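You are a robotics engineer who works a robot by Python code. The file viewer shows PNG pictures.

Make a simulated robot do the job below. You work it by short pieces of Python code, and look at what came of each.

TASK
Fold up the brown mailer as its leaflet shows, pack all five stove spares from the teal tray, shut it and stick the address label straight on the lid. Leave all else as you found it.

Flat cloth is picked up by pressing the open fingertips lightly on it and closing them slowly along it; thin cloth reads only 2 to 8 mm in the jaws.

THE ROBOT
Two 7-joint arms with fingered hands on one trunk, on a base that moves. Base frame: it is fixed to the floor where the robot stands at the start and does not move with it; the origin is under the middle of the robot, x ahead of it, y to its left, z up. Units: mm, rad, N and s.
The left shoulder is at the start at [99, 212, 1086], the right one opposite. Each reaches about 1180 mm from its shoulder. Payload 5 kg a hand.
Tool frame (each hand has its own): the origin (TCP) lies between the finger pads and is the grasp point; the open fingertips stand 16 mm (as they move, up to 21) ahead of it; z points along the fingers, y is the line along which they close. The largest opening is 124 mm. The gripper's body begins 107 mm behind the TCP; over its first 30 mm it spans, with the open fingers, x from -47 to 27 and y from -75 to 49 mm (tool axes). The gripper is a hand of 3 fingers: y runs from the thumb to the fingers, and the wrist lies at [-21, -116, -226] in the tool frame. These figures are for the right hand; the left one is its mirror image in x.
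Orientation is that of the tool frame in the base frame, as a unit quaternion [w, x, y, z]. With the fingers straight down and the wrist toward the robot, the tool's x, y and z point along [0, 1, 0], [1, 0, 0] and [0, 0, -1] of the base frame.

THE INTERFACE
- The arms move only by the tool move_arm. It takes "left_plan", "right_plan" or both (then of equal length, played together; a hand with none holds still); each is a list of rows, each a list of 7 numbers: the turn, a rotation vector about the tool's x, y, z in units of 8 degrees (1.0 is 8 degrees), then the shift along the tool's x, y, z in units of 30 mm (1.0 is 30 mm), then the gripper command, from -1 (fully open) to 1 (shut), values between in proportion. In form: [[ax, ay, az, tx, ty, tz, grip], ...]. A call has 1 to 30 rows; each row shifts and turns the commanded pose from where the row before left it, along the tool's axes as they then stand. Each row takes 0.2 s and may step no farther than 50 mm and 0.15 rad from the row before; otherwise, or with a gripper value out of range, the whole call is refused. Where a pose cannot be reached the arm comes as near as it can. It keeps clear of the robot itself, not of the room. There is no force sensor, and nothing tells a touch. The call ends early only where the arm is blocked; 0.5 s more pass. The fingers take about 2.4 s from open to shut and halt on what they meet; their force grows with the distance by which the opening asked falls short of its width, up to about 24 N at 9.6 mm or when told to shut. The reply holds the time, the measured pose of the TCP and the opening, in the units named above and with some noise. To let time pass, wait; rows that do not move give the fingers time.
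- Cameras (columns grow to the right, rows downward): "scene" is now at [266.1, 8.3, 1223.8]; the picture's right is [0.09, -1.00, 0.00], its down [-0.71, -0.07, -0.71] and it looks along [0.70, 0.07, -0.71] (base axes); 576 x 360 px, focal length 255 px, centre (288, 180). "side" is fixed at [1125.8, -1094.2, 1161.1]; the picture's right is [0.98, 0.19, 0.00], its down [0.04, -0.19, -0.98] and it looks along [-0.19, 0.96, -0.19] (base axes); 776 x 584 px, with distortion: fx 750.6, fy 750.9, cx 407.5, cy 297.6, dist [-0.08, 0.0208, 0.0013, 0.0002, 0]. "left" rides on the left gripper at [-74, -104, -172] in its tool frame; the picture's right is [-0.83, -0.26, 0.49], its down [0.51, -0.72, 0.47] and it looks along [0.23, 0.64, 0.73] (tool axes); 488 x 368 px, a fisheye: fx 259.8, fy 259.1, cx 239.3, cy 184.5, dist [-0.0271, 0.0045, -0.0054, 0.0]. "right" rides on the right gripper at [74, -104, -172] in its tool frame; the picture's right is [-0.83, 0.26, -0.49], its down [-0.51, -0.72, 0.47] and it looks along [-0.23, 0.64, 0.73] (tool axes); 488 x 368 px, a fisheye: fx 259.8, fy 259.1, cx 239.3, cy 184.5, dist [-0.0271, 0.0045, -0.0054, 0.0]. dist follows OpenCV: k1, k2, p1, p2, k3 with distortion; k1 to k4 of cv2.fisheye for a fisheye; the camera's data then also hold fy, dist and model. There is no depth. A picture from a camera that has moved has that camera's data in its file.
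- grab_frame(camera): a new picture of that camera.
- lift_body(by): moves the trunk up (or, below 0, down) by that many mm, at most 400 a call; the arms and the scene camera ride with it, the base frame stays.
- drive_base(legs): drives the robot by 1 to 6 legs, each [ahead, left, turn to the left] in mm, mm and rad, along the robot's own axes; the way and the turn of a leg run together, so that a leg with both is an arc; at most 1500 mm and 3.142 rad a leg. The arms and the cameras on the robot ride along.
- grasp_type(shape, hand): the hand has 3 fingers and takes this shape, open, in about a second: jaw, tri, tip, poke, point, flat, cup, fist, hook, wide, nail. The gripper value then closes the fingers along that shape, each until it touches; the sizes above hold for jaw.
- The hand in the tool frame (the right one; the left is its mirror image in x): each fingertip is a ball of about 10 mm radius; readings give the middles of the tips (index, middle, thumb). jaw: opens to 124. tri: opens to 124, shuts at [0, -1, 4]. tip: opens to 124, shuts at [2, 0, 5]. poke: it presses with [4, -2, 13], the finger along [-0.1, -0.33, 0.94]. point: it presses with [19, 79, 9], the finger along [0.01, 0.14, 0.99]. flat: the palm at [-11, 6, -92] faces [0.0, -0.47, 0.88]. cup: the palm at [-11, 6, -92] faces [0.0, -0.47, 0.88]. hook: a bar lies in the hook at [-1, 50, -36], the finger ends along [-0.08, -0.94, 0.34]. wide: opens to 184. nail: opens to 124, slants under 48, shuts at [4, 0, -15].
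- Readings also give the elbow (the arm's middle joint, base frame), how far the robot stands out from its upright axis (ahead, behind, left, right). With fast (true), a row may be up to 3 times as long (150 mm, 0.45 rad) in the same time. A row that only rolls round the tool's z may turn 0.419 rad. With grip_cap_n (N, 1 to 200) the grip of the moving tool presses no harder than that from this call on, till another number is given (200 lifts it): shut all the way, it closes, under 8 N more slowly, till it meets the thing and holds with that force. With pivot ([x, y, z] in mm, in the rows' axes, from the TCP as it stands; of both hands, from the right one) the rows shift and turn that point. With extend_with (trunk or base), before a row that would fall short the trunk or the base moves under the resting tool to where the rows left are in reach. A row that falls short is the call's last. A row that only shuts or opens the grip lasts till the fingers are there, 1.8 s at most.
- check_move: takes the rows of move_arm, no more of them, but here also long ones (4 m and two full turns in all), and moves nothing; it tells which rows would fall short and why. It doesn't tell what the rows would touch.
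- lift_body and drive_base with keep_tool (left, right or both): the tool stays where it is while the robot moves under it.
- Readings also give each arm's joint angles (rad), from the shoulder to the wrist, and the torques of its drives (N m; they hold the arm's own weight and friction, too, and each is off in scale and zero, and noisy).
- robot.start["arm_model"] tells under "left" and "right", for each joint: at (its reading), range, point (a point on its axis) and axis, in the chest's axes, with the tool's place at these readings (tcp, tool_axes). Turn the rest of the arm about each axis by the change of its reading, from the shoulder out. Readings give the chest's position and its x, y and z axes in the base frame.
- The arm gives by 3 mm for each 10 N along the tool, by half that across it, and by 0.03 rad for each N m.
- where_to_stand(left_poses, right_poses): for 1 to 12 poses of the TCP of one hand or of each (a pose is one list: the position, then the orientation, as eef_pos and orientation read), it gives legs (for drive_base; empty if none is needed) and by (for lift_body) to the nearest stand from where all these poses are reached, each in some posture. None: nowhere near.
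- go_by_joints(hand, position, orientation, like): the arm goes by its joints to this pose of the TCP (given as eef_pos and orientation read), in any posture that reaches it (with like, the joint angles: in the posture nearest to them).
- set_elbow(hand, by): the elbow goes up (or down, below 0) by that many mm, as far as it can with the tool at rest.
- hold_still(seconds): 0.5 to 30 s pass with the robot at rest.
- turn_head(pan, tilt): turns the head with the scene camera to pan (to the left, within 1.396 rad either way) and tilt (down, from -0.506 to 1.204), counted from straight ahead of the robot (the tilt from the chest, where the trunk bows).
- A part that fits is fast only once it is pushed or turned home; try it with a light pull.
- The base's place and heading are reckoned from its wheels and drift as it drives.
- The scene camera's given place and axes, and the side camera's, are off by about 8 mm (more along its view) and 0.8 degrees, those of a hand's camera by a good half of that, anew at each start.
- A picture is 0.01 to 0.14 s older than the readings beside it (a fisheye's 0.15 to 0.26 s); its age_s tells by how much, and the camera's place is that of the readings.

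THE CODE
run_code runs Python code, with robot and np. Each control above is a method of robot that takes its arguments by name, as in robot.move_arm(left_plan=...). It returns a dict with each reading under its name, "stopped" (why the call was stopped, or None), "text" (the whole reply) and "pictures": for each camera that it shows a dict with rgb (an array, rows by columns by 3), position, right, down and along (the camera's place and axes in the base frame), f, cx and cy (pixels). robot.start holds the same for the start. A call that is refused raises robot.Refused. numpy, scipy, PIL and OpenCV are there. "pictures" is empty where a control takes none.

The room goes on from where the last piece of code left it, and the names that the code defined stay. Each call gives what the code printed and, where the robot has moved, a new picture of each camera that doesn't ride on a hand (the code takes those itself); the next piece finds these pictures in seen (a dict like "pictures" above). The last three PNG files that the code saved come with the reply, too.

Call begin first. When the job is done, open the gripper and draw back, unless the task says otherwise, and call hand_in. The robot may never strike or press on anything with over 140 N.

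Request:
begin()

```text
The code runs in /workdir/runs/start0.
time: 0.0
left_eef_pos: [706.0, 268.4, 991.2]
left_orientation: [0.0, 0.707, 0.708, 0.0]
left_gripper_width: 123.9
left_shape: jaw
left_fingertips: [[-8.5, 70.5, 3.4], [16.2, 71.6, 4.7], [0.1, -71.8, 2.5]]
left_joint angles: [1.532, 0.73, -0.34, 2.117, 0.853, -1.977, 0.653]
left_joint torques: [31.9, 10.08, 12.06, 2.33, -0.56, 1.03, 0.26]
left_elbow: [403.8, 519.9, 886.3]
right_eef_pos: [643.5, -289.0, 1032.2]
right_orientation: [0.0, 0.707, 0.708, -0.001]
right_gripper_width: 123.7
right_shape: jaw
right_fingertips: [[8.7, 71.6, 3.5], [-15.6, 71.7, 5.6], [1.5, -72.2, 2.0]]
right_joint angles: [1.724, 1.04, -0.543, 2.227, -1.976, 1.826, -2.281]
right_joint torques: [28.45, 9.82, 14.91, -2.75, -1.16, -0.39, 0.6]
right_elbow: [342.0, -616.1, 996.4]
trunk travel left (down, up): [-275.0, 288.0]
robot x, y, heading: [-1.6, 0.8, -0.003]
stands out: [802.0, 297.0, 617.0, 711.0]
chest position: [84.2, 0.6, 1098.0]
chest axes: [[0.8074, 0.0, -0.59], [0.0, 1.0, 0.0], [0.59, 0.0, 0.8074]]
head pan, tilt: [0.094, 0.787]
at 0 s; pictures: scene, side
```

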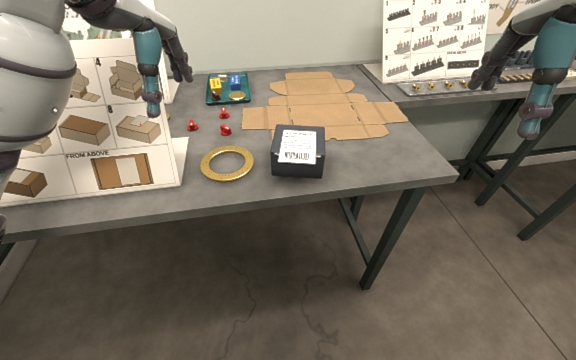

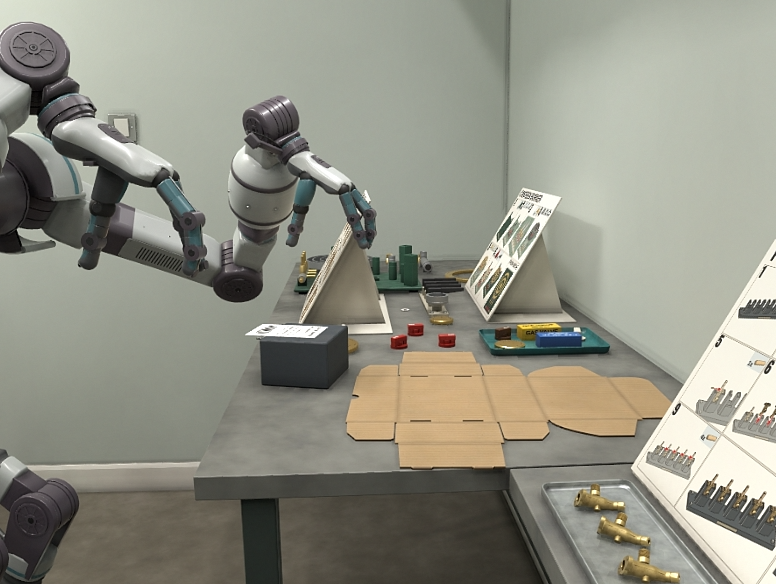

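```python
from PIL import Image
import cv2, os, json
print(os.getcwd())
print({k:(v if k not in('pictures','text') else None) for k,v in robot.start.items()})
def sv(p,name,s=2):
    im=Image.fromarray(p['rgb'].astype(np.uint8))
    im=im.resize((int(im.width*s),int(im.height*s)),Image.LANCZOS); im.save(name)
for c in ['left','right','scene']:
    r=robot.grab_frame(camera=c)
    p=r['pictures'][c]
    print(c,{k:v for k,v in p.items() if k!='rgb'})
    sv(p,c+'.png',2.5)
print(r['text'])
```

```text
/workdir/runs/start0
{'stopped': None, 'text': None, 'time': 0.0, 'left_eef_pos': [706.0, 268.4, 991.2], 'left_orientation': [0.0, 0.707, 0.708, 0.0], 'left_gripper_width': 123.9, 'left_shape': 'jaw', 'left_fingertips': [[-8.5, 70.5, 3.4], [16.2, 71.6, 4.7], [0.1, -71.8, 2.5]], 'left_joint angles': [1.532, 0.73, -0.34, 2.117, 0.853, -1.977, 0.653], 'left_joint torques': [31.9, 10.08, 12.06, 2.33, -0.56, 1.03, 0.26], 'left_elbow': [403.8, 519.9, 886.3], 'right_eef_pos': [643.5, -289.0, 1032.2], 'right_orientation': [0.0, 0.707, 0.708, -0.001], 'right_gripper_width': 123.7, 'right_shape': 'jaw', 'right_fingertips': [[8.7, 71.6, 3.5], [-15.6, 71.7, 5.6], [1.5, -72.2, 2.0]], 'right_joint angles': [1.724, 1.04, -0.543, 2.227, -1.976, 1.826, -2.281], 'right_joint torques': [28.45, 9.82, 14.91, -2.75, -1.16, -0.39, 0.6], 'right_elbow': [342.0, -616.1, 996.4], 'trunk travel left (down, up)': [-275.0, 288.0], 'robot x, y, heading': [-1.6, 0.8, -0.003], 'stands out': [802.0, 297.0, 617.0, 711.0], 'chest position': [84.2, 0.6, 1098.0], 'chest axes': [[0.8074, 0.0, -0.59], [0.0, 1.0, 0.0], [0.59, 0.0, 0.8074]], 'head pan, tilt': [0.094, 0.787], 'pictures': None, 'arm_model': {'left': {'at': [1.5331, 0.72867, -0.33999, 2.11743, 0.85329, -1.97763, 0.65363], 'range': [[-1.15192, 2.96706],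 [-0.40143, 2.56563], [-2.56563, 2.56563], [0.03491, 2.51327], [-2.86234, 2.86234], [-2.00713, 2.00713], [-3.00197, 3.00197]], 'point': [[20.0, 127.9, 0.0], [20.0, 211.7, 0.0], [127.0, 307.3, -4.0], [385.9, 521.4, 20.1], [389.9, 458.2, 151.4], [339.6, 290.4, 395.3], [392.2, 290.4, 379.4]], 'axis': [[0.0, -1.0, 0.0], [0.0377, 0.0, 0.9993], [-0.7455, -0.6659, 0.0281], [0.6148, -0.7033, -0.357], [0.1675, 0.5587, -0.8123], [-0.1765, -0.7936, -0.5823], [-0.9571, 0.0001, 0.2899]], 'slides': [False, False, False, False, False, False, False], 'tcp': [566.1, 269.1, 281.5], 'tool_axes': [[0.0002, 1.0, 0.0005], [0.8075, -0.0005, 0.5899], [0.5899, 0.0002, -0.8075]]}, 'right': {'at': [1.72404, 1.04022, -0.5435, 2.22687, -1.97606, 1.82631, -2.28132], 'range': [[-1.15192, 2.96706], [-0.40143, 2.56563], [-2.56563, 2.56563], [0.03491, 2.51327], [-2.86234, 2.86234], [-2.00713, 2.00713], [-3.00197, 3.00197]], 'point': [[20.0, -128.0, 0.0], [20.0, -211.7, 0.0], [91.8, -335.5, 11.1], [270.4, -615.0, 69.8], [283.0, -530.1, 187.7], [265.2, -309.9, 391.0], [317.9, -309.9, 375.1]], 'axis': [[0.0, -1.0, 0.0], [0.1527, 0.0, -0.9883], [0.5001, -0.8625, 0.0772], [-0.8085, -0.4331, 0.3984], [-0.0593, 0.7335, 0.6771], [-0.2192, 0.6522, -0.7257], [0.9572, -0.0002, -0.2893]], 'slides': [False, False, False, False, False, False, False], 'tcp': [491.8, -288.6, 277.3], 'tool_axes': [[0.0001, 1.0, -0.0002], [0.8071, 0.0, 0.5904], [0.5904, -0.0002, -0.8071]]}}}
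left {'position': array([ 602.5,  195.1, 1162.8]), 'right': array([-0.2622, -0.8295, -0.4931]), 'down': array([-0.7208,  0.5081, -0.4714]), 'along': array([ 0.6416,  0.2318, -0.7311]), 'f': 259.8, 'cx': 239.3, 'cy': 184.5, 'fy': 259.1, 'dist': array([-0.0271,  0.0045, -0.0054,  0.    ]), 'model': 'fisheye', 'age_s': 0.221}
right {'position': array([ 539.4, -216.9, 1202.5]), 'right': array([ 0.2616, -0.8297,  0.493 ]), 'down': array([-0.7217, -0.5074, -0.4709]), 'along': array([ 0.6409, -0.2326, -0.7316]), 'f': 259.8, 'cx': 239.3, 'cy': 184.5, 'fy': 259.1, 'dist': array([-0.0271,  0.0045, -0.0054,  0.    ]), 'model': 'fisheye', 'age_s': 0.21}
scene {'position': array([ 266.1,    8.3, 1223.8]), 'right': array([ 0.0935, -0.9956,  0.    ]), 'down': array([-0.7052, -0.0662, -0.7059]), 'along': array([ 0.7029,  0.066 , -0.7083]), 'f': 254.8, 'cx': 288.0, 'cy': 180.0, 'age_s': 0.083}
taken
at 0 s; pictures: left.png, right.png, scene.png
```

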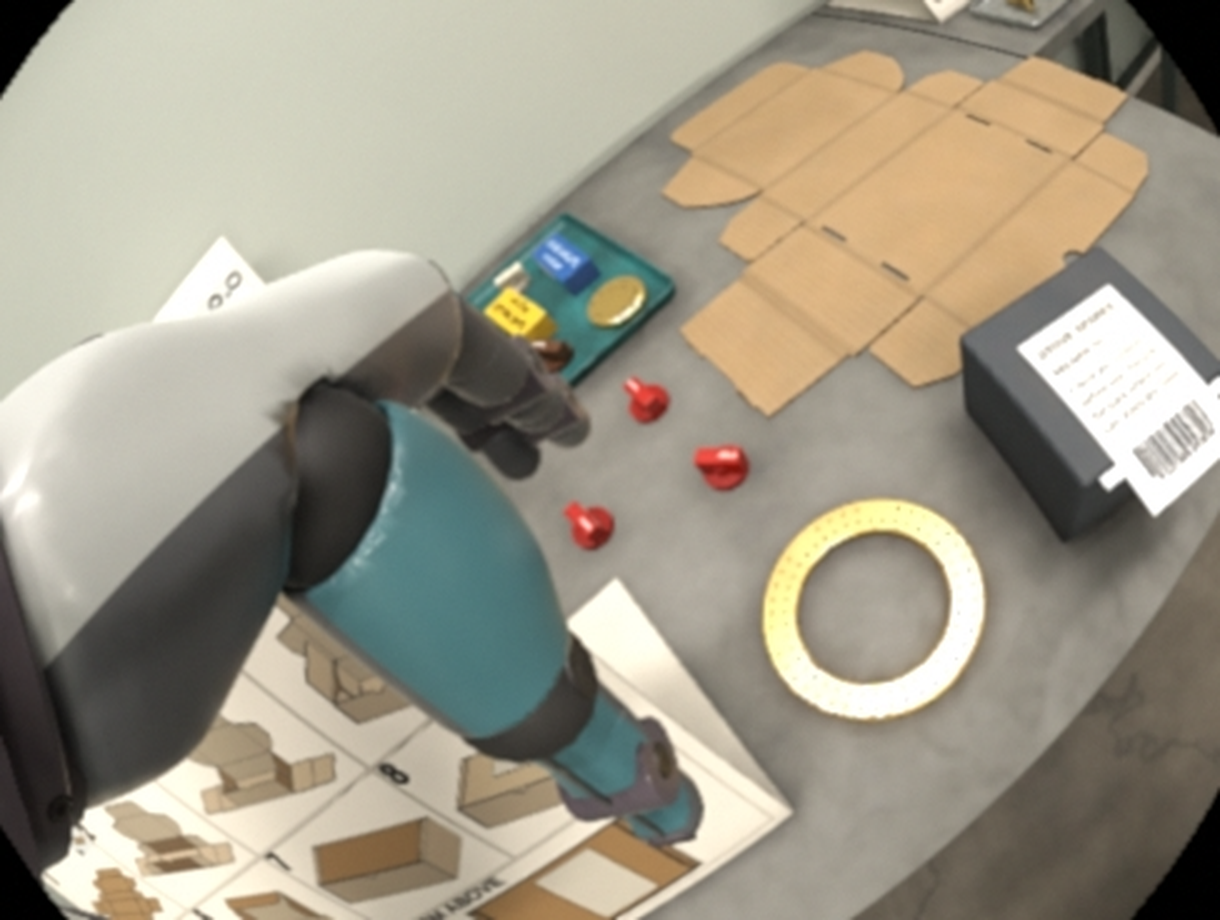

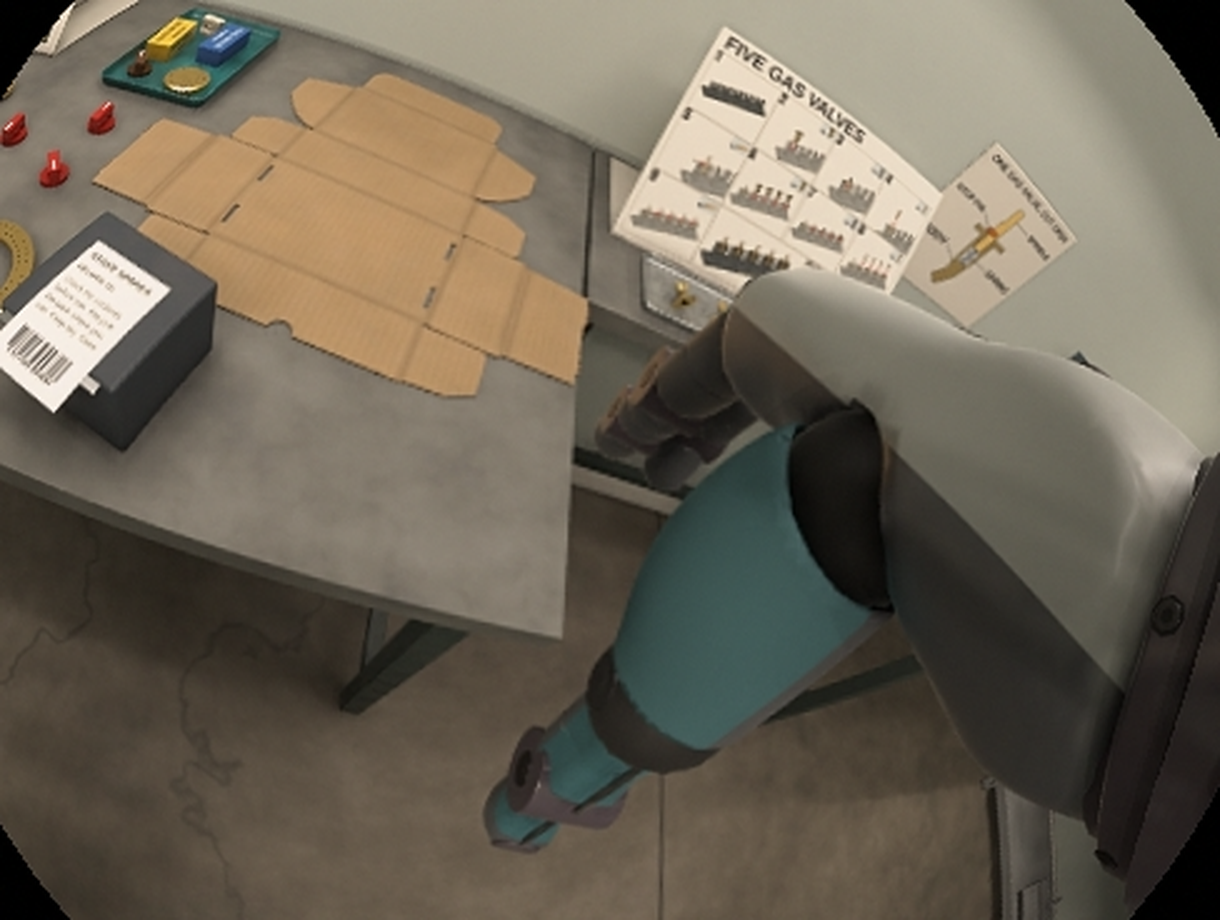

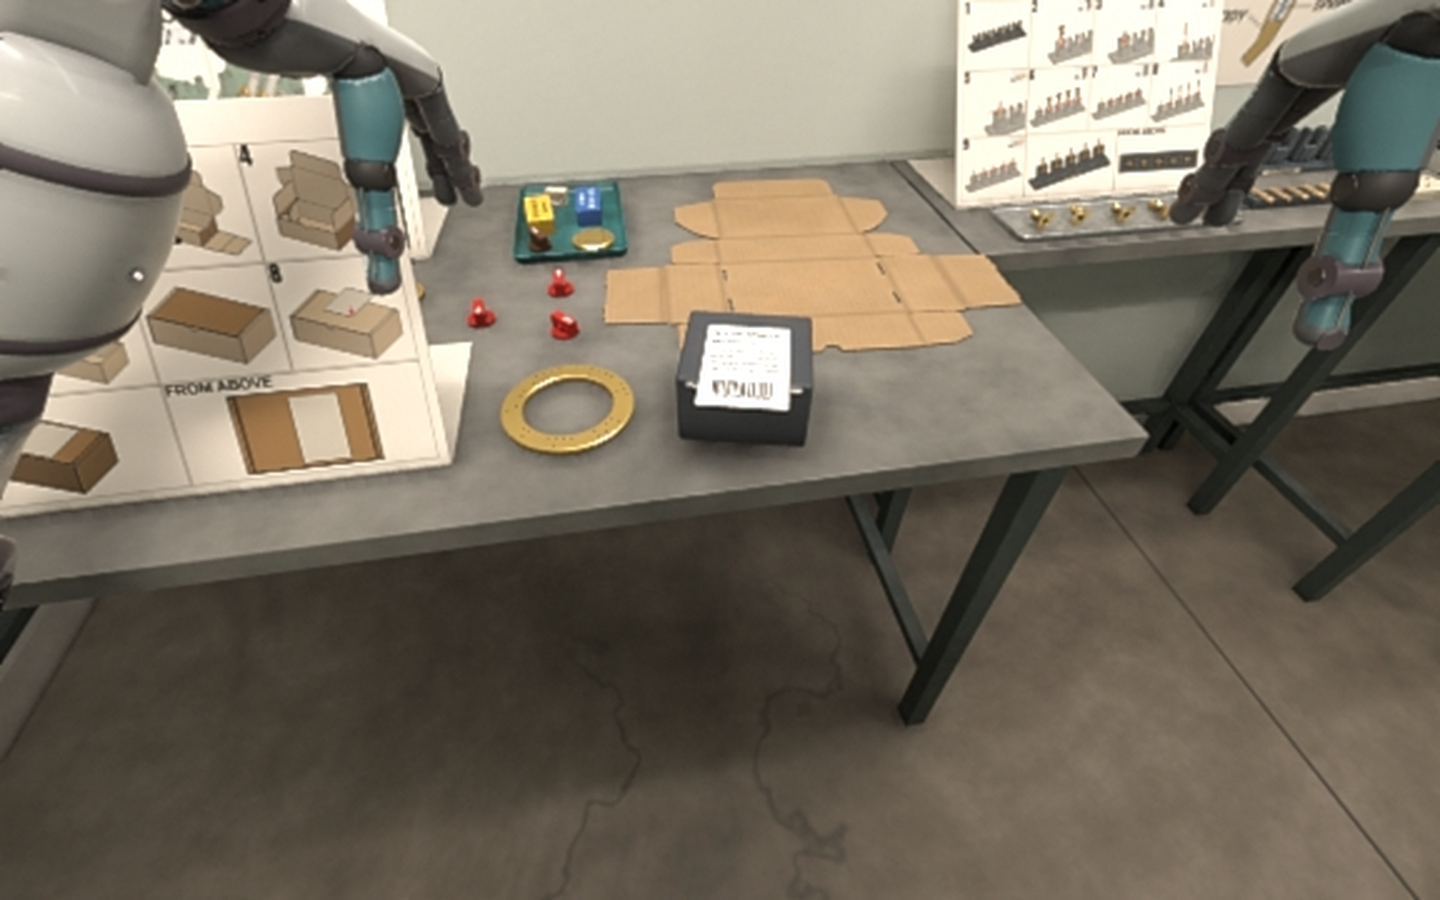

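```python
from scipy.spatial.transform import Rotation as Rot, Slerp
from scipy.optimize import least_squares
from PIL import ImageDraw
np.set_printoptions(precision=3,suppress=True,linewidth=150)
A=lambda *a: np.array(a[0] if len(a)==1 else a,float)
def q2R(q): return Rot.from_quat([q[1],q[2],q[3],q[0]]).as_matrix()
def R2q(R):
    x,y,z,w=Rot.from_matrix(R).as_quat(); return [float(w),float(x),float(y),float(z)]
def unit(v): v=np.array(v,float); return v/np.linalg.norm(v)
def KD(p):
    K=np.array([[p['f'],0,p['cx']],[0,p.get('fy',p['f']),p['cy']],[0,0,1.]])
    return K,np.array(p.get('dist',[0,0,0,0,0]),float)
def camR(p): return np.array([p['right'],p['down'],p['along']],float)
def ray(p,uv):
    K,D=KD(p); pt=np.array([[uv]],float)
    if p.get('model')=='fisheye':
        x=(uv[0]-K[0,2])/K[0,0]; y=(uv[1]-K[1,2])/K[1,1]; td=np.hypot(x,y); t=td
        for i in range(20): t=td/(1+D[0]*t**2+D[1]*t**4+D[2]*t**6+D[3]*t**8)
        d=np.array([np.sin(t)*x/max(td,1e-9),np.sin(t)*y/max(td,1e-9),np.cos(t)])
    else:
        n=cv2.undistortPoints(pt,K,D)[0,0]; d=unit([n[0],n[1],1])
    return np.array(p['position'],float),camR(p).T@d
def proj(p,P):
    P=np.atleast_2d(np.array(P,float)); c=(P-p['position'])@camR(p).T
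    K,D=KD(p)
    if p.get('model')=='fisheye':
        r=np.hypot(c[:,0],c[:,1]); t=np.arctan2(r,c[:,2]); td=t*(1+D[0]*t**2+D[1]*t**4+D[2]*t**6+D[3]*t**8)
        x=c[:,0]/np.maximum(r,1e-9)*td; y=c[:,1]/np.maximum(r,1e-9)*td
    else:
        x=c[:,0]/c[:,2]; y=c[:,1]/c[:,2]; r2=x*x+y*y
        k=1+D[0]*r2+D[1]*r2**2+D[4]*r2**3
        x,y=x*k+2*D[2]*x*y+D[3]*(r2+2*x*x), y*k+D[2]*(r2+2*y*y)+2*D[3]*x*y
    return np.c_[K[0,0]*x+K[0,2],K[1,1]*y+K[1,2]]
def onz(p,uv,z):
    o,d=ray(p,uv); return o+d*(z-o[2])/d[2]
def tri(*obs):
    M=np.zeros((3,3)); b=np.zeros(3)
    rs=[ray(p,uv) for p,uv in obs]
    for o,d in rs:
        Q=np.eye(3)-np.outer(d,d); M+=Q; b+=Q@o
    X=np.linalg.solve(M,b)
    return X,[round(float(np.linalg.norm(np.cross(X-o,d))),1) for o,d in rs]
def grab(c): return robot.grab_frame(camera=c)['pictures'][c]
P0={c:grab(c) for c in ['left','right','scene','side']}
print({k:v for k,v in P0['side'].items() if k!='rgb'})
s=2.5
def u(x,y,s=2.5): return ((x+.5)/s-.5,(y+.5)/s-.5)
print('left flap front corner',tri((P0['left'],u(768,415)),(P0['right'],u(93,181)),(P0['scene'],u(604,322))))
print('left flap back corner',tri((P0['left'],u(681,329)),(P0['right'],u(163,119)),(P0['scene'],u(608,271))))
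print('right flap front',tri((P0['left'],u(1127,94)),(P0['right'],u(576,383)),(P0['scene'],u(1021,302)),(P0['side'],(400,467))))
print('right flap back',tri((P0['left'],u(1035,57)),(P0['right'],u(588,298)),(P0['scene'],u(986,255)),(P0['side'],(505,466))))
print('table corner',tri((P0['right'],u(562,637)),(P0['scene'],u(1149,434)),(P0['side'],(194,477))))
print('leaflet bot right',tri((P0['left'],u(790,812)),(P0['scene'],u(451,462))))
sv(P0['side'],'side.png',2)
```

```text
{'position': array([ 1125.8, -1094.2,  1161.1]), 'right': array([0.981, 0.193, 0.   ]), 'down': array([ 0.037, -0.191, -0.981]), 'along': array([-0.19 ,  0.963, -0.194]), 'f': 750.6, 'cx': 407.5, 'cy': 297.6, 'fy': 750.9, 'dist': array([-0.08 ,  0.021,  0.001,  0.   ,  0.   ]), 'model': 'radial', 'age_s': 0.085}
left flap front corner (array([856.84 , 187.931, 818.135]), [6.4, 7.0, 7.5])
left flap back corner (array([970.121, 208.638, 818.279]), [7.2, 6.4, 7.0])
right flap front (array([ 959.883, -297.863,  805.771]), [9.7, 5.1, 10.3, 5.4])
right flap back (array([1076.29 , -276.389,  805.667]), [11.1, 5.9, 7.0, 5.1])
table corner (array([ 737.012, -362.833,  799.122]), [5.1, 9.4, 4.6])
leaflet bot right (array([628.588, 274.41 , 823.864]), [3.9, 3.9])
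at 0 s; pictures: side.png
```

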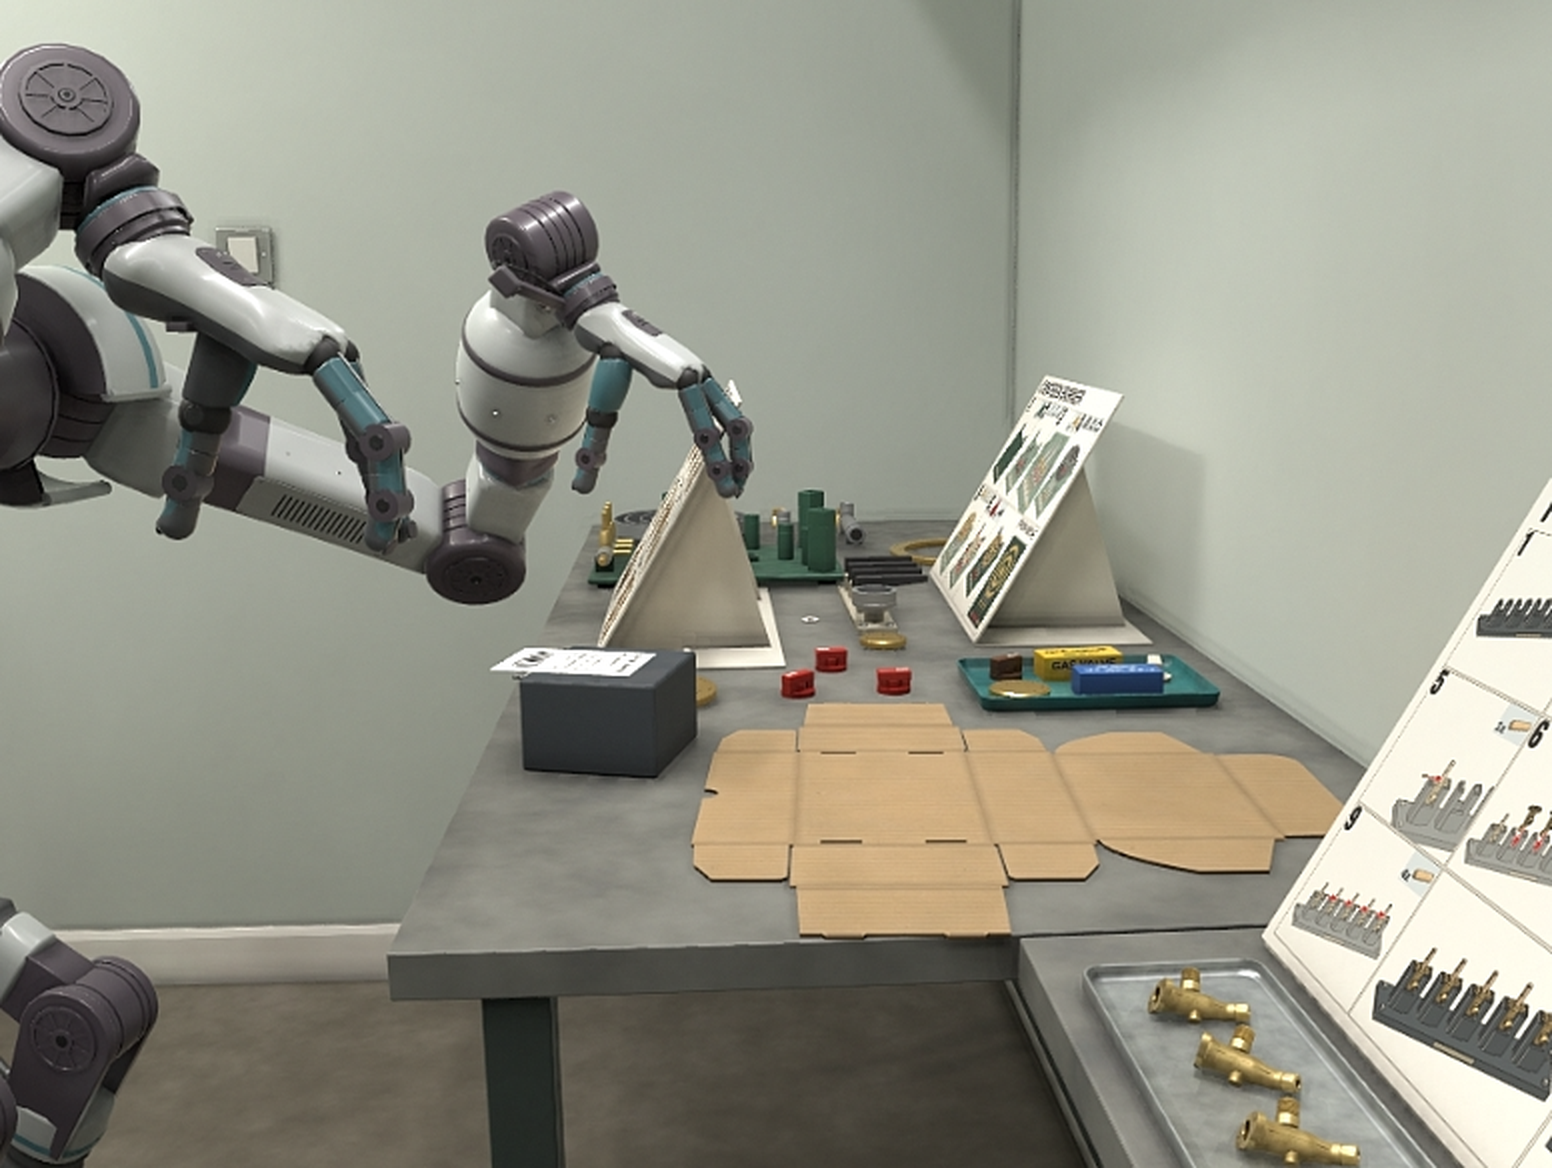

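```python
S=dict(robot.start)
CMD={}   # commanded pose per hand
GR={'left':-1.0,'right':-1.0}
def upd(r):
    global S
    for k,v in r.items():
        if k not in ('pictures',): S[k]=v
    return r
def meas(h): return A(S[h+'_eef_pos']), q2R(S[h+'_orientation'])
def sync(*hs):
    for h in (hs or ('left','right')): CMD[h]=meas(h)
sync()
RD=np.array([[0,1,0],[1,0,0],[0,0,-1.]])
def Rz(d): return Rot.from_euler('z',d,degrees=True).as_matrix()
def Rx(d): return Rot.from_euler('x',d,degrees=True).as_matrix()
def Ry(d): return Rot.from_euler('y',d,degrees=True).as_matrix()
def Rax(ax,d): return Rot.from_rotvec(unit(ax)*np.radians(d)).as_matrix()
def interp(p0,R0,p1,R1,n):
    rv=Rot.from_matrix(R0.T@R1).as_rotvec()
    return [(p0+(p1-p0)*i/n, R0@Rot.from_rotvec(rv*i/n).as_matrix()) for i in range(1,n+1)]
def nsteps(p0,R0,p1,R1,step,rstep):
    return max(1,int(np.ceil(max(np.linalg.norm(p1-p0)/step,Rot.from_matrix(R0.T@R1).magnitude()/rstep)-1e-6)))
def rows_from(p,R,seq):
    rows=[]
    for (p1,R1,g) in seq:
        rv=Rot.from_matrix(R.T@R1).as_rotvec(); t=R.T@(p1-p)
        rows.append([float(x) for x in (*(np.degrees(rv)/8),*(t/30),g)]); p,R=p1,R1
    return rows
def brief(r,hs=('left','right')):
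    for h in hs:
        p,R=meas(h); e=p-CMD[h][0]; er=np.degrees(Rot.from_matrix(R@CMD[h][1].T).as_rotvec())
        print(h,p.round(1),'err',e.round(1),er.round(1),'w',S[h+'_gripper_width'],'elb',S[h+'_elbow'],'q',np.round(S[h+'_joint angles'],2))
    if r.get('stopped'): print('STOPPED',r['stopped'])
def plan(left=None,right=None,step=40,rstep=0.12):
    # each: list of (p,R,g) waypoints (None keeps); equal length if both
    W={h:w for h,w in (('left',left),('right',right)) if w is not None}
    W={h:([w] if isinstance(w,tuple) else w) for h,w in W.items()}
    cur={h:(CMD[h][0],CMD[h][1],GR[h]) for h in W}; seq={h:[] for h in W}
    for i in range(max(len(w) for w in W.values())):
        tg={}
        for h,w in W.items():
            t=(tuple(w[i])+(None,None,None))[:3] if i<len(w) else (None,None,None)
            tg[h]=tuple(c if x is None else (np.array(x,float) if k<2 else x) for k,(c,x) in enumerate(zip(cur[h],t)))
        n=max(nsteps(cur[h][0],cur[h][1],tg[h][0],tg[h][1],step,rstep) for h in W)
        for h in W:
            for j,(p,R) in enumerate(interp(cur[h][0],cur[h][1],tg[h][0],tg[h][1],n)):
                seq[h].append((p,R,cur[h][2]+(tg[h][2]-cur[h][2])*(j+1)/n))
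            cur[h]=tg[h]
    return seq
def mv(left=None,right=None,step=40,rstep=0.12,quiet=False,**kw):
    seq=plan(left,right,step,rstep); N=len(next(iter(seq.values())))
    for i in range(0,N,30):
        args={h+'_plan':rows_from(*CMD[h],s[i:i+30]) for h,s in seq.items()}
        r=upd(robot.move_arm(**args,**kw))
        for h,s in seq.items():
            l=s[min(i+30,N)-1]; CMD[h]=(l[0],l[1]); GR[h]=l[2]
        if r['stopped']:
            brief(r,tuple(seq)); print(r['text'][:400]); sync(*seq); return r
    if not quiet: brief(r,tuple(seq))
    return r
def chk(left=None,right=None):
    seq=plan(left,right,400,0.6)
    r=robot.check_move(**{h+'_plan':rows_from(*CMD[h],s) for h,s in seq.items()})
    print(r['text'][:700]); return r
def look(c,name=None,s=2.5):
    p=grab(c); sv(p,(name or c)+'.png',s); return p
chk(left=[(A(560,300,1080),RD),(A(430,560,1080),RD)])
```

```text
every row is in reach
left fingertips at the last pose, as now bent (base frame): [[501.0, 552.0, 1076.0], [502.0, 577.0, 1075.0], [358.0, 561.0, 1078.0]]
at 0 s; pictures: scene, side
```

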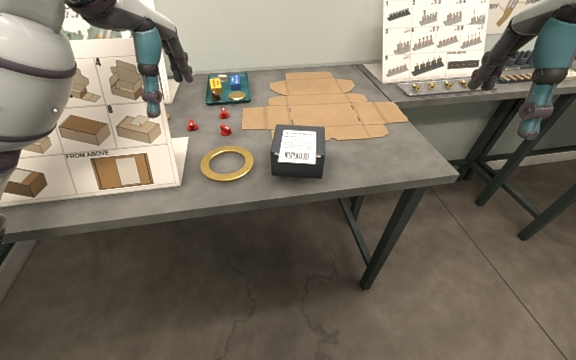

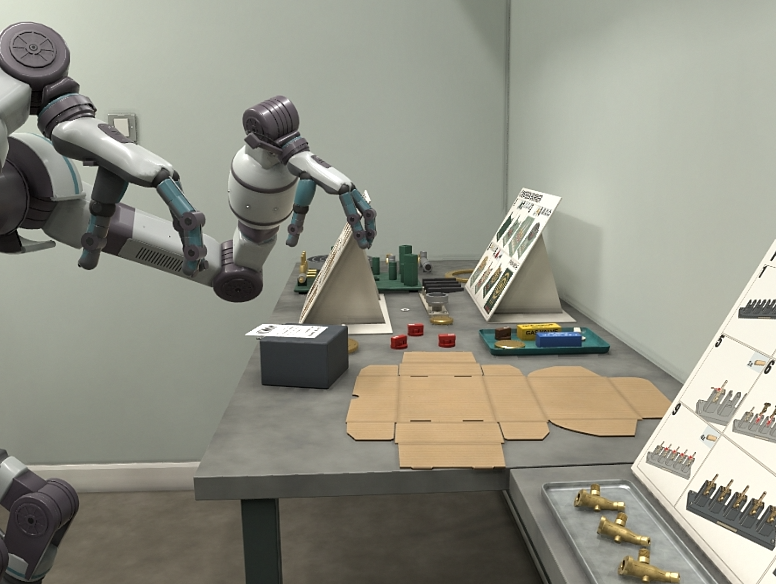

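```python
mv(left=[(A(680,240,1080),RD),(A(520,300,1100),RD),(A(430,580,1060),RD)])
upd(robot.turn_head(pan=0.75,tilt=0.55))
p=look('left'); p=look('scene')
```

```text
left [ 429.9  581.4 1060.3] err [-0.1  1.4  0.3] [-0.2 -0.1 -0.2] w 123.9 elb [-106.2, 641.5, 1152.0] q [ 2.    2.09 -0.97  2.18  1.8  -1.22  0.17]
at 5 s; pictures: scene, side, left.png, scene.png
```

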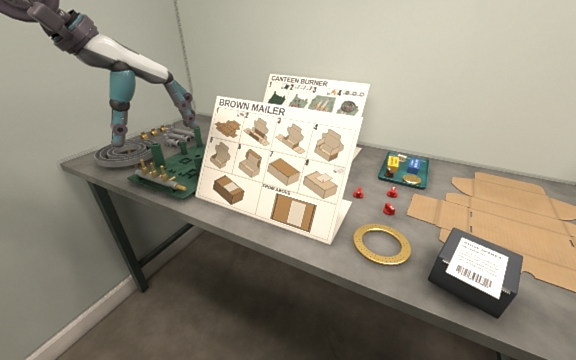

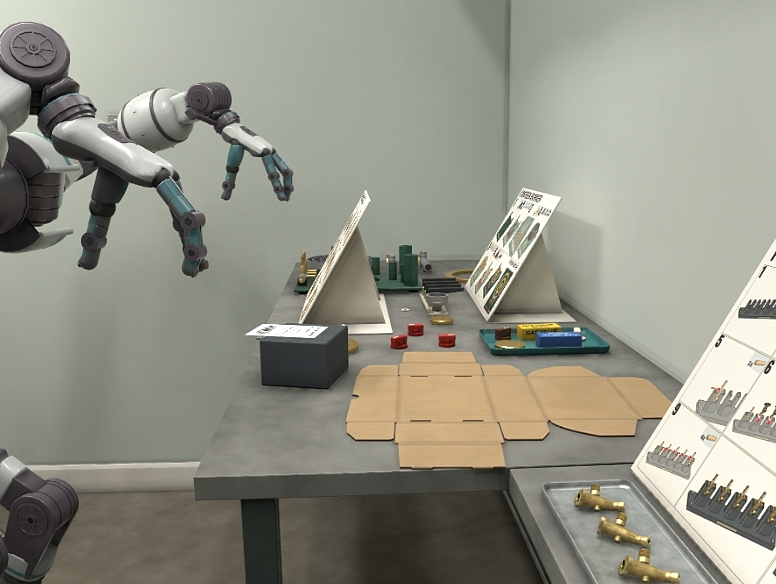

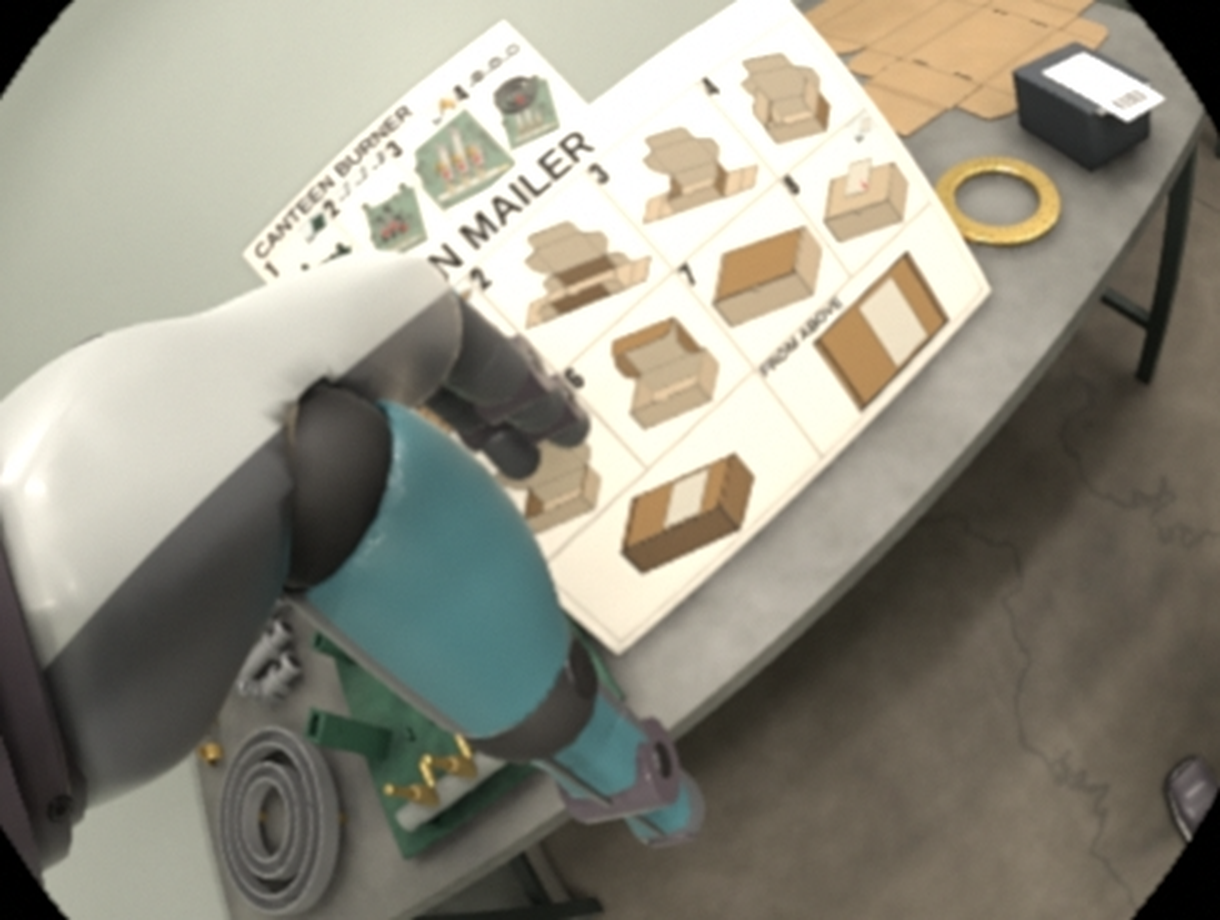

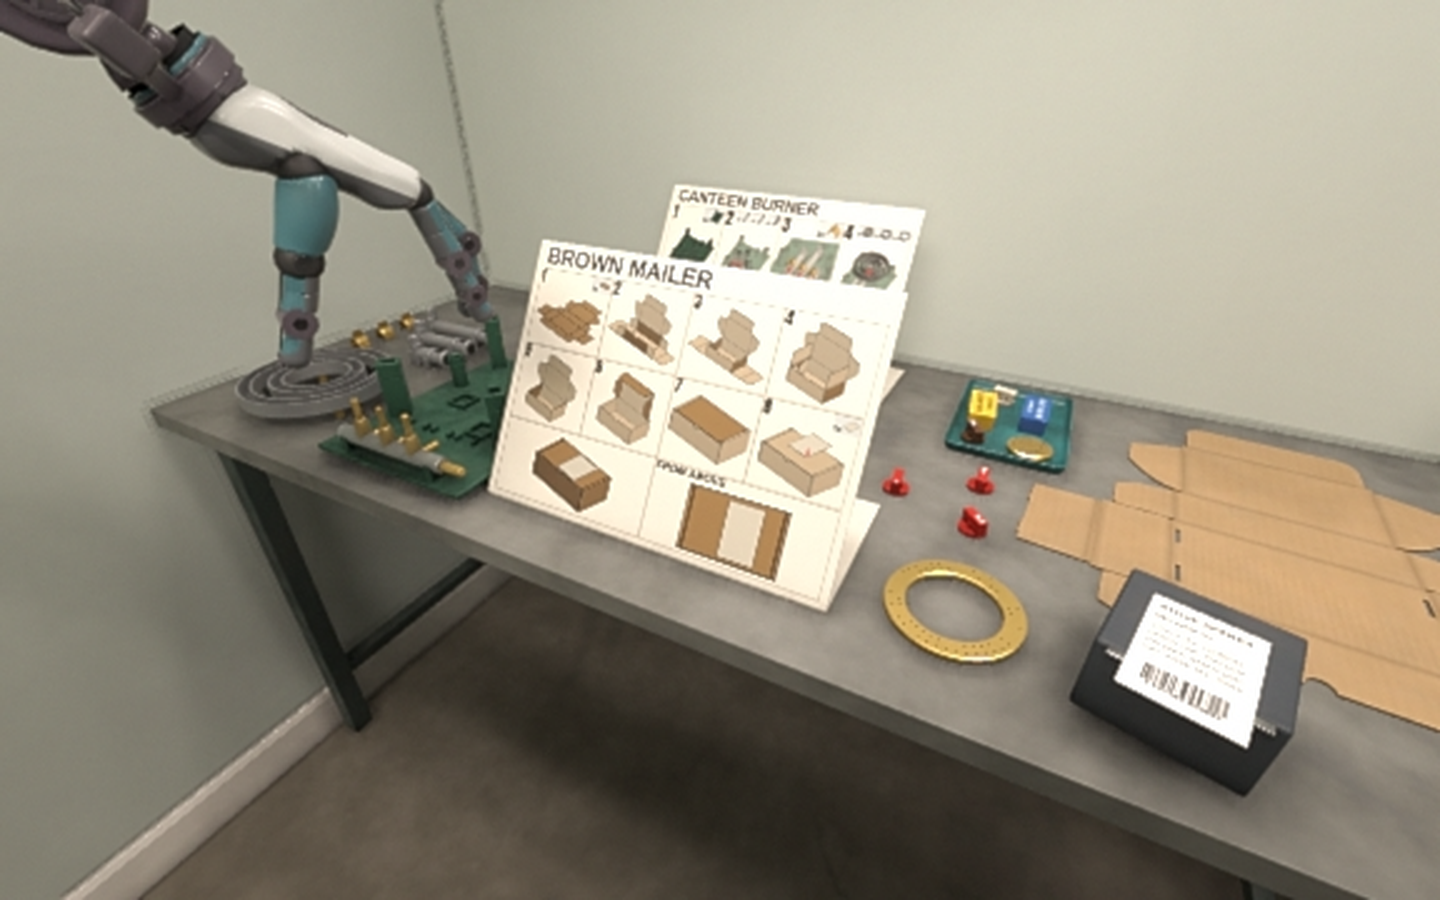

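```python
pl=grab('left'); ps=grab('scene')
BR=tri((pl,u(991,290)),(ps,u(826,609))); BL=tri((pl,u(616,655)),(ps,u(488,491)))
print(BR,BL)
print('TR',tri((ps,u(908,293)),(P0['side'],u(743,403,2))),'TL',tri((ps,u(543,240)),(P0['side'],u(731,380,2))))
print('4',tri((pl,u(710,88)),(ps,u(790,318))),'3',tri((pl,u(601,175)),(ps,u(698,301))),'2',tri((pl,u(481,280)),(ps,u(616,288))))
```

```text
(array([617.954, 280.484, 827.281]), [0.8, 0.8]) (array([510.011, 673.752, 825.552]), [3.2, 3.2])
TR (array([ 775.229,  327.183, 1065.773]), [3.8, 3.8]) TL (array([ 660.305,  731.044, 1066.675]), [4.4, 4.4])
4 (array([ 712.286,  409.622, 1043.865]), [1.1, 1.1]) 3 (array([ 684.008,  502.612, 1045.362]), [0.5, 0.5]) 2 (array([ 656.596,  595.695, 1045.813]), [1.4, 1.4])
at 5 s; pictures: none, as the robot has not moved
```

```python
LB=A(510,674,826); LE1=unit(A(618,280,827)-LB); LN=unit(np.cross(LE1,A(712,409.6,1044)-LB)); LE2=np.cross(LN,LE1)
print(LN,LE2)
def rect(p,o,e1,e2,w,h,s=3):
    # picture of the plane o+e1*a+e2*b ; a to the right, b up
    a,b=np.meshgrid(np.arange(0,w,1/s),np.arange(h,0,-1/s))
    X=o+a.reshape(-1,1)*e1+b.reshape(-1,1)*e2
    uv=proj(p,X).astype(np.float32)
    return cv2.remap(p['rgb'],uv[:,0].reshape(a.shape),uv[:,1].reshape(a.shape),cv2.INTER_CUBIC)
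Rl=Rz(40)@RD
def tcp_for_cam(h,c,R): return c-R@A(-74 if h=='left' else 74,-104,-172)
mv(left=(None,None,1))
for i,a in enumerate([120,290]):
    c=LB+LE1*a+LE2*190+LN*215
    t=tcp_for_cam('left',c,Rl); print(t,(t-LB)@LN)
    mv(left=(t,Rl))
    robot.hold_still(seconds=0.5)
    p=grab('left'); Image.fromarray(rect(p,LB,LE1,LE2,410,290,3.6)).save(f'leaf{i}.png')
```

```text
[-0.836 -0.228  0.498] [0.48  0.134 0.867]
left [ 430.3  580.9 1059.1] err [ 0.3  0.9 -0.9] [ 0.  -0.2  0. ] w 0.0 elb [-106.2, 641.5, 1152.0] q [ 2.    2.09 -0.97  2.18  1.8  -1.22  0.18]
[485.237 658.214 926.177] 74.24637269760034
left [486.  658.7 927. ] err [0.8 0.5 0.8] [ 0.   0.1 -0.4] w 0.0 elb [-56.0, 658.9, 1169.8] q [ 1.81  2.01 -1.14  2.19  1.2  -1.15  1.03]
[530.178 494.262 926.593] 74.24637269760034
left [530.  495.2 926.6] err [-0.2  0.9  0. ] [0.3 0.  0.1] w 0.0 elb [65.6, 689.1, 1125.3] q [ 1.76  1.73 -0.98  2.4   1.09 -1.5   1.4 ]
at 14 s; pictures: scene, side, leaf0.png, leaf1.png
```

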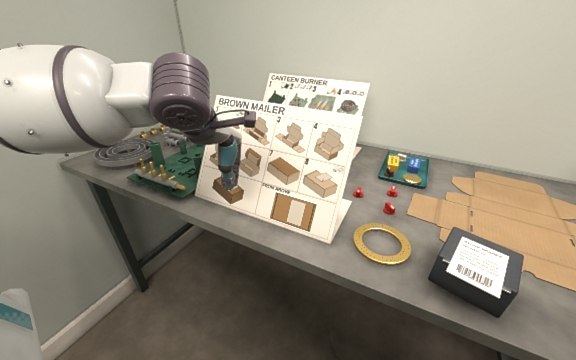

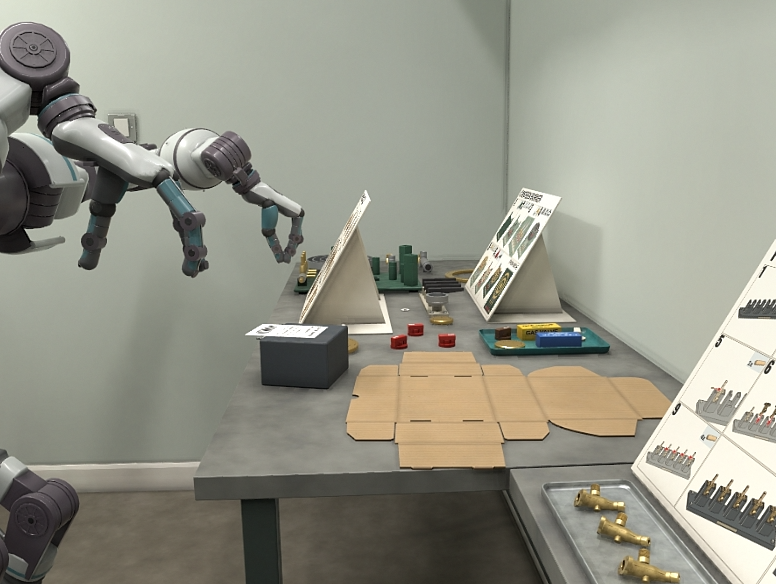

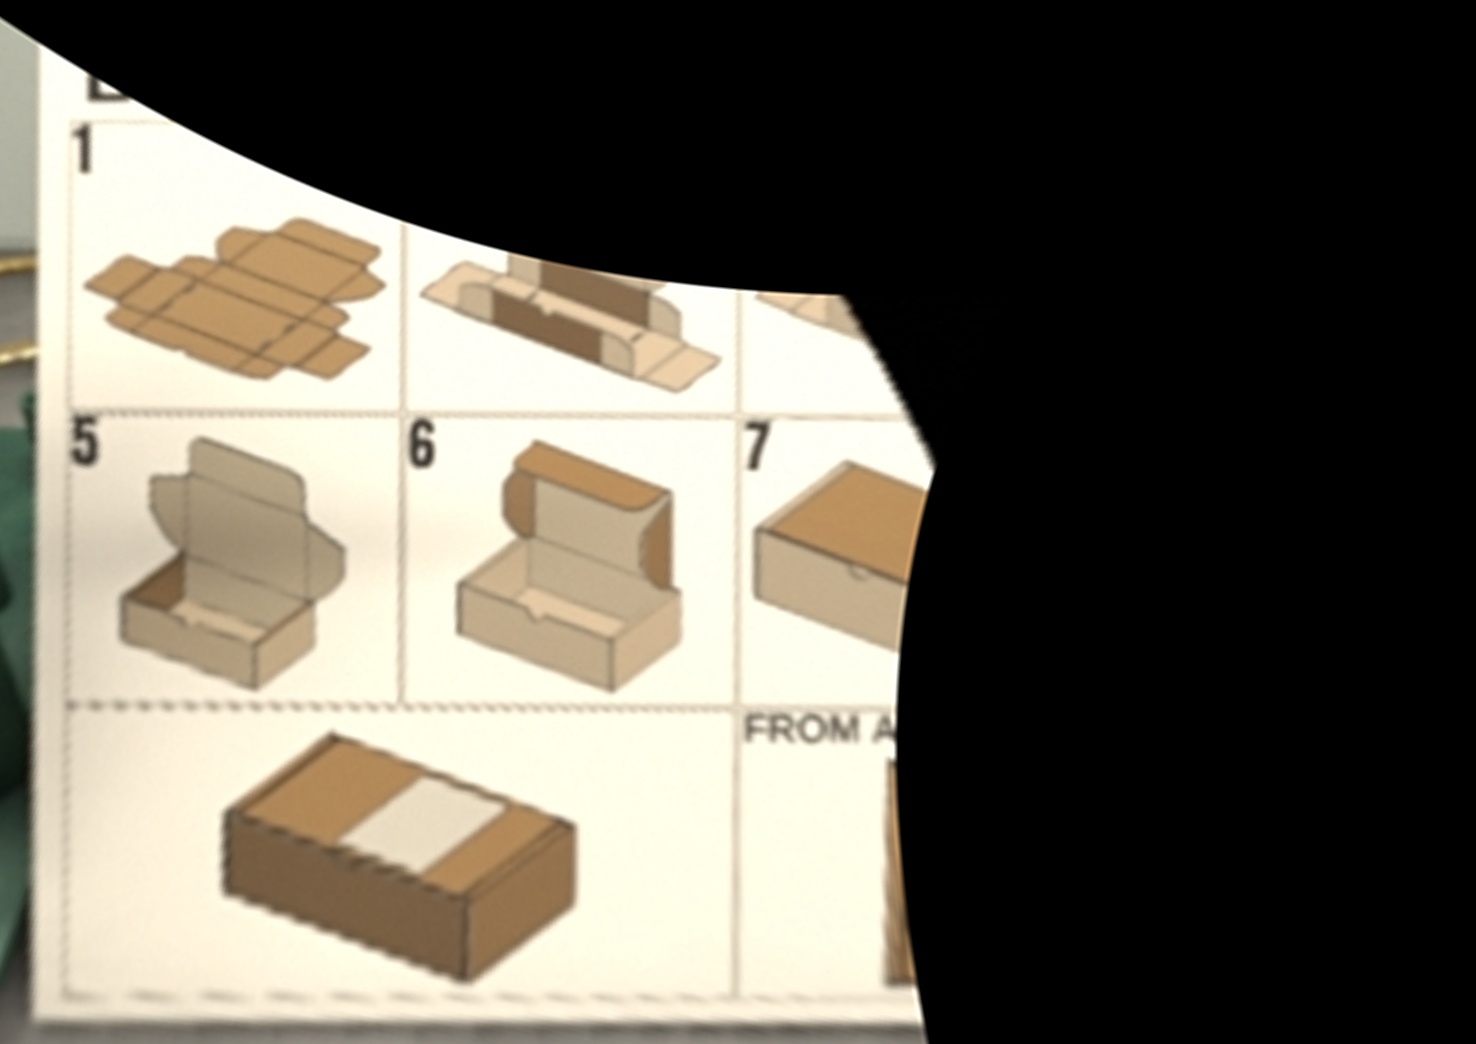

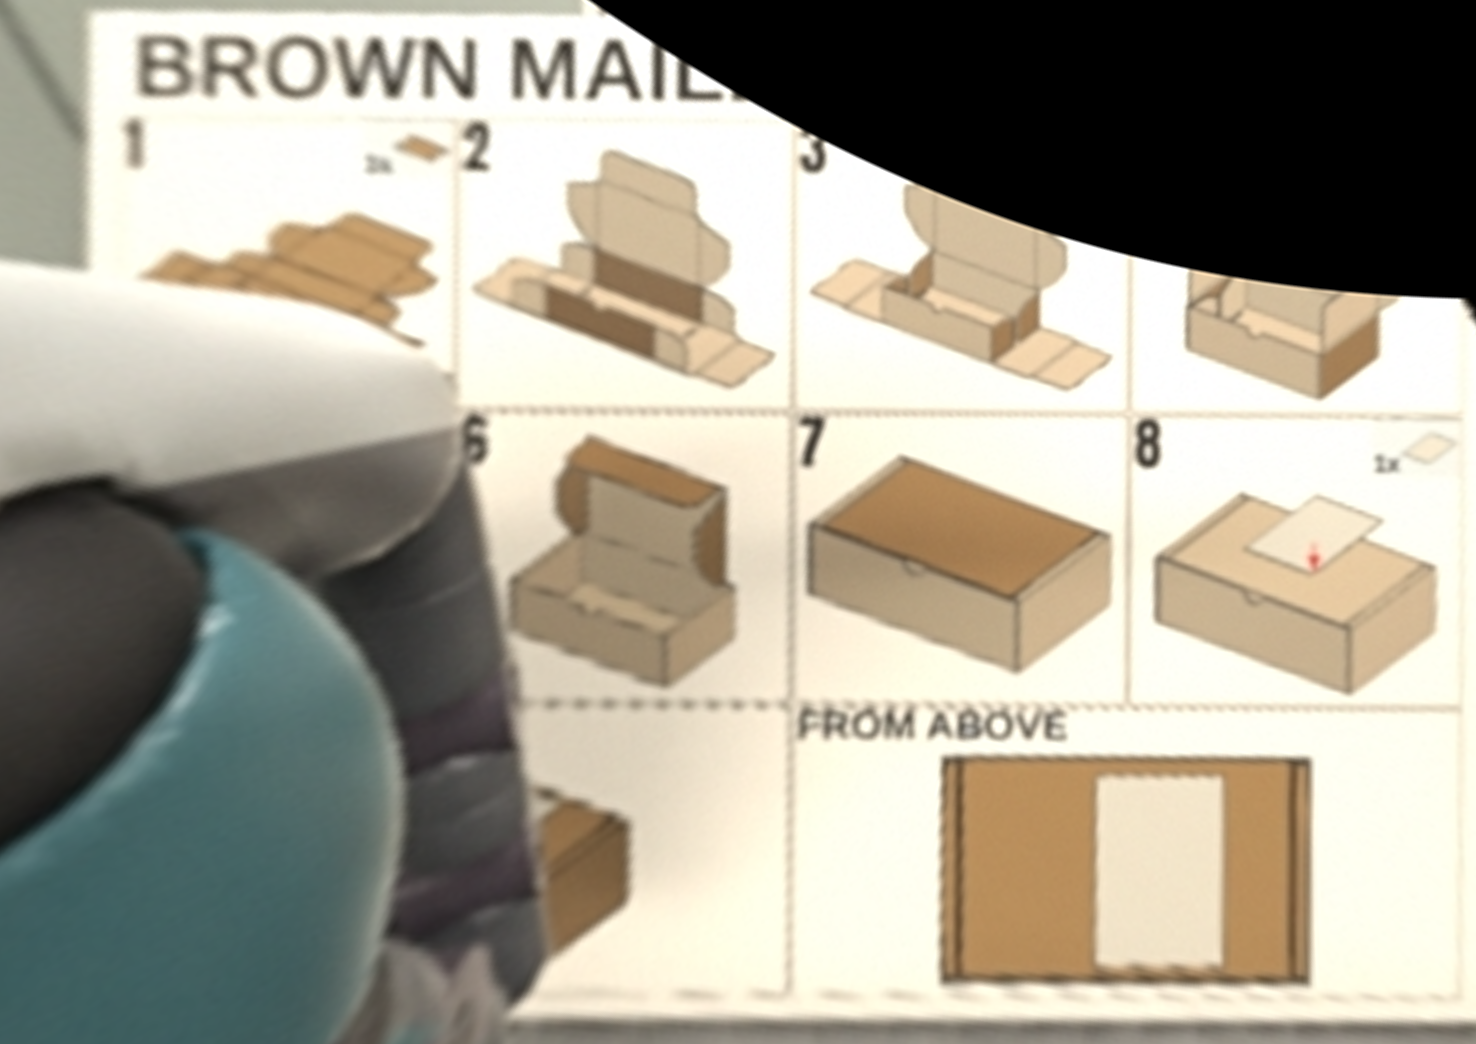

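```python
for i,a in enumerate([200,320]):
    c=LB+LE1*a+LE2*290+LN*190
    t=tcp_for_cam('left',c,Rl); print(t,(t-LB)@LN)
    mv(left=(t,Rl))
    robot.hold_still(seconds=0.5)
    p=grab('left'); Image.fromarray(rect(p,LB+LE1*(100+100*i)+LE2*150,LE1,LE2,220,120,6.5)).save(f'leaf{i}.png')
```

```text
[ 575.313  600.142 1000.601] 49.246372697600286
left [ 576.8  600.8 1001.2] err [1.5 0.7 0.6] [-0.2  0.1 -0.1] w 0.0 elb [71.3, 688.6, 1121.2] q [ 1.82  1.72 -0.9   2.1   1.19 -1.5   1.08]
[ 607.036  484.412 1000.895] 49.246372697600215
left [ 608.6  482.9 1000.5] err [ 1.6 -1.5 -0.4] [0.3 0.  0.2] w 0.0 elb [173.3, 685.1, 1085.2] q [ 1.85  1.47 -0.86  2.21  1.11 -1.75  1.29]
at 17 s; pictures: scene, side, leaf0.png, leaf1.png
```

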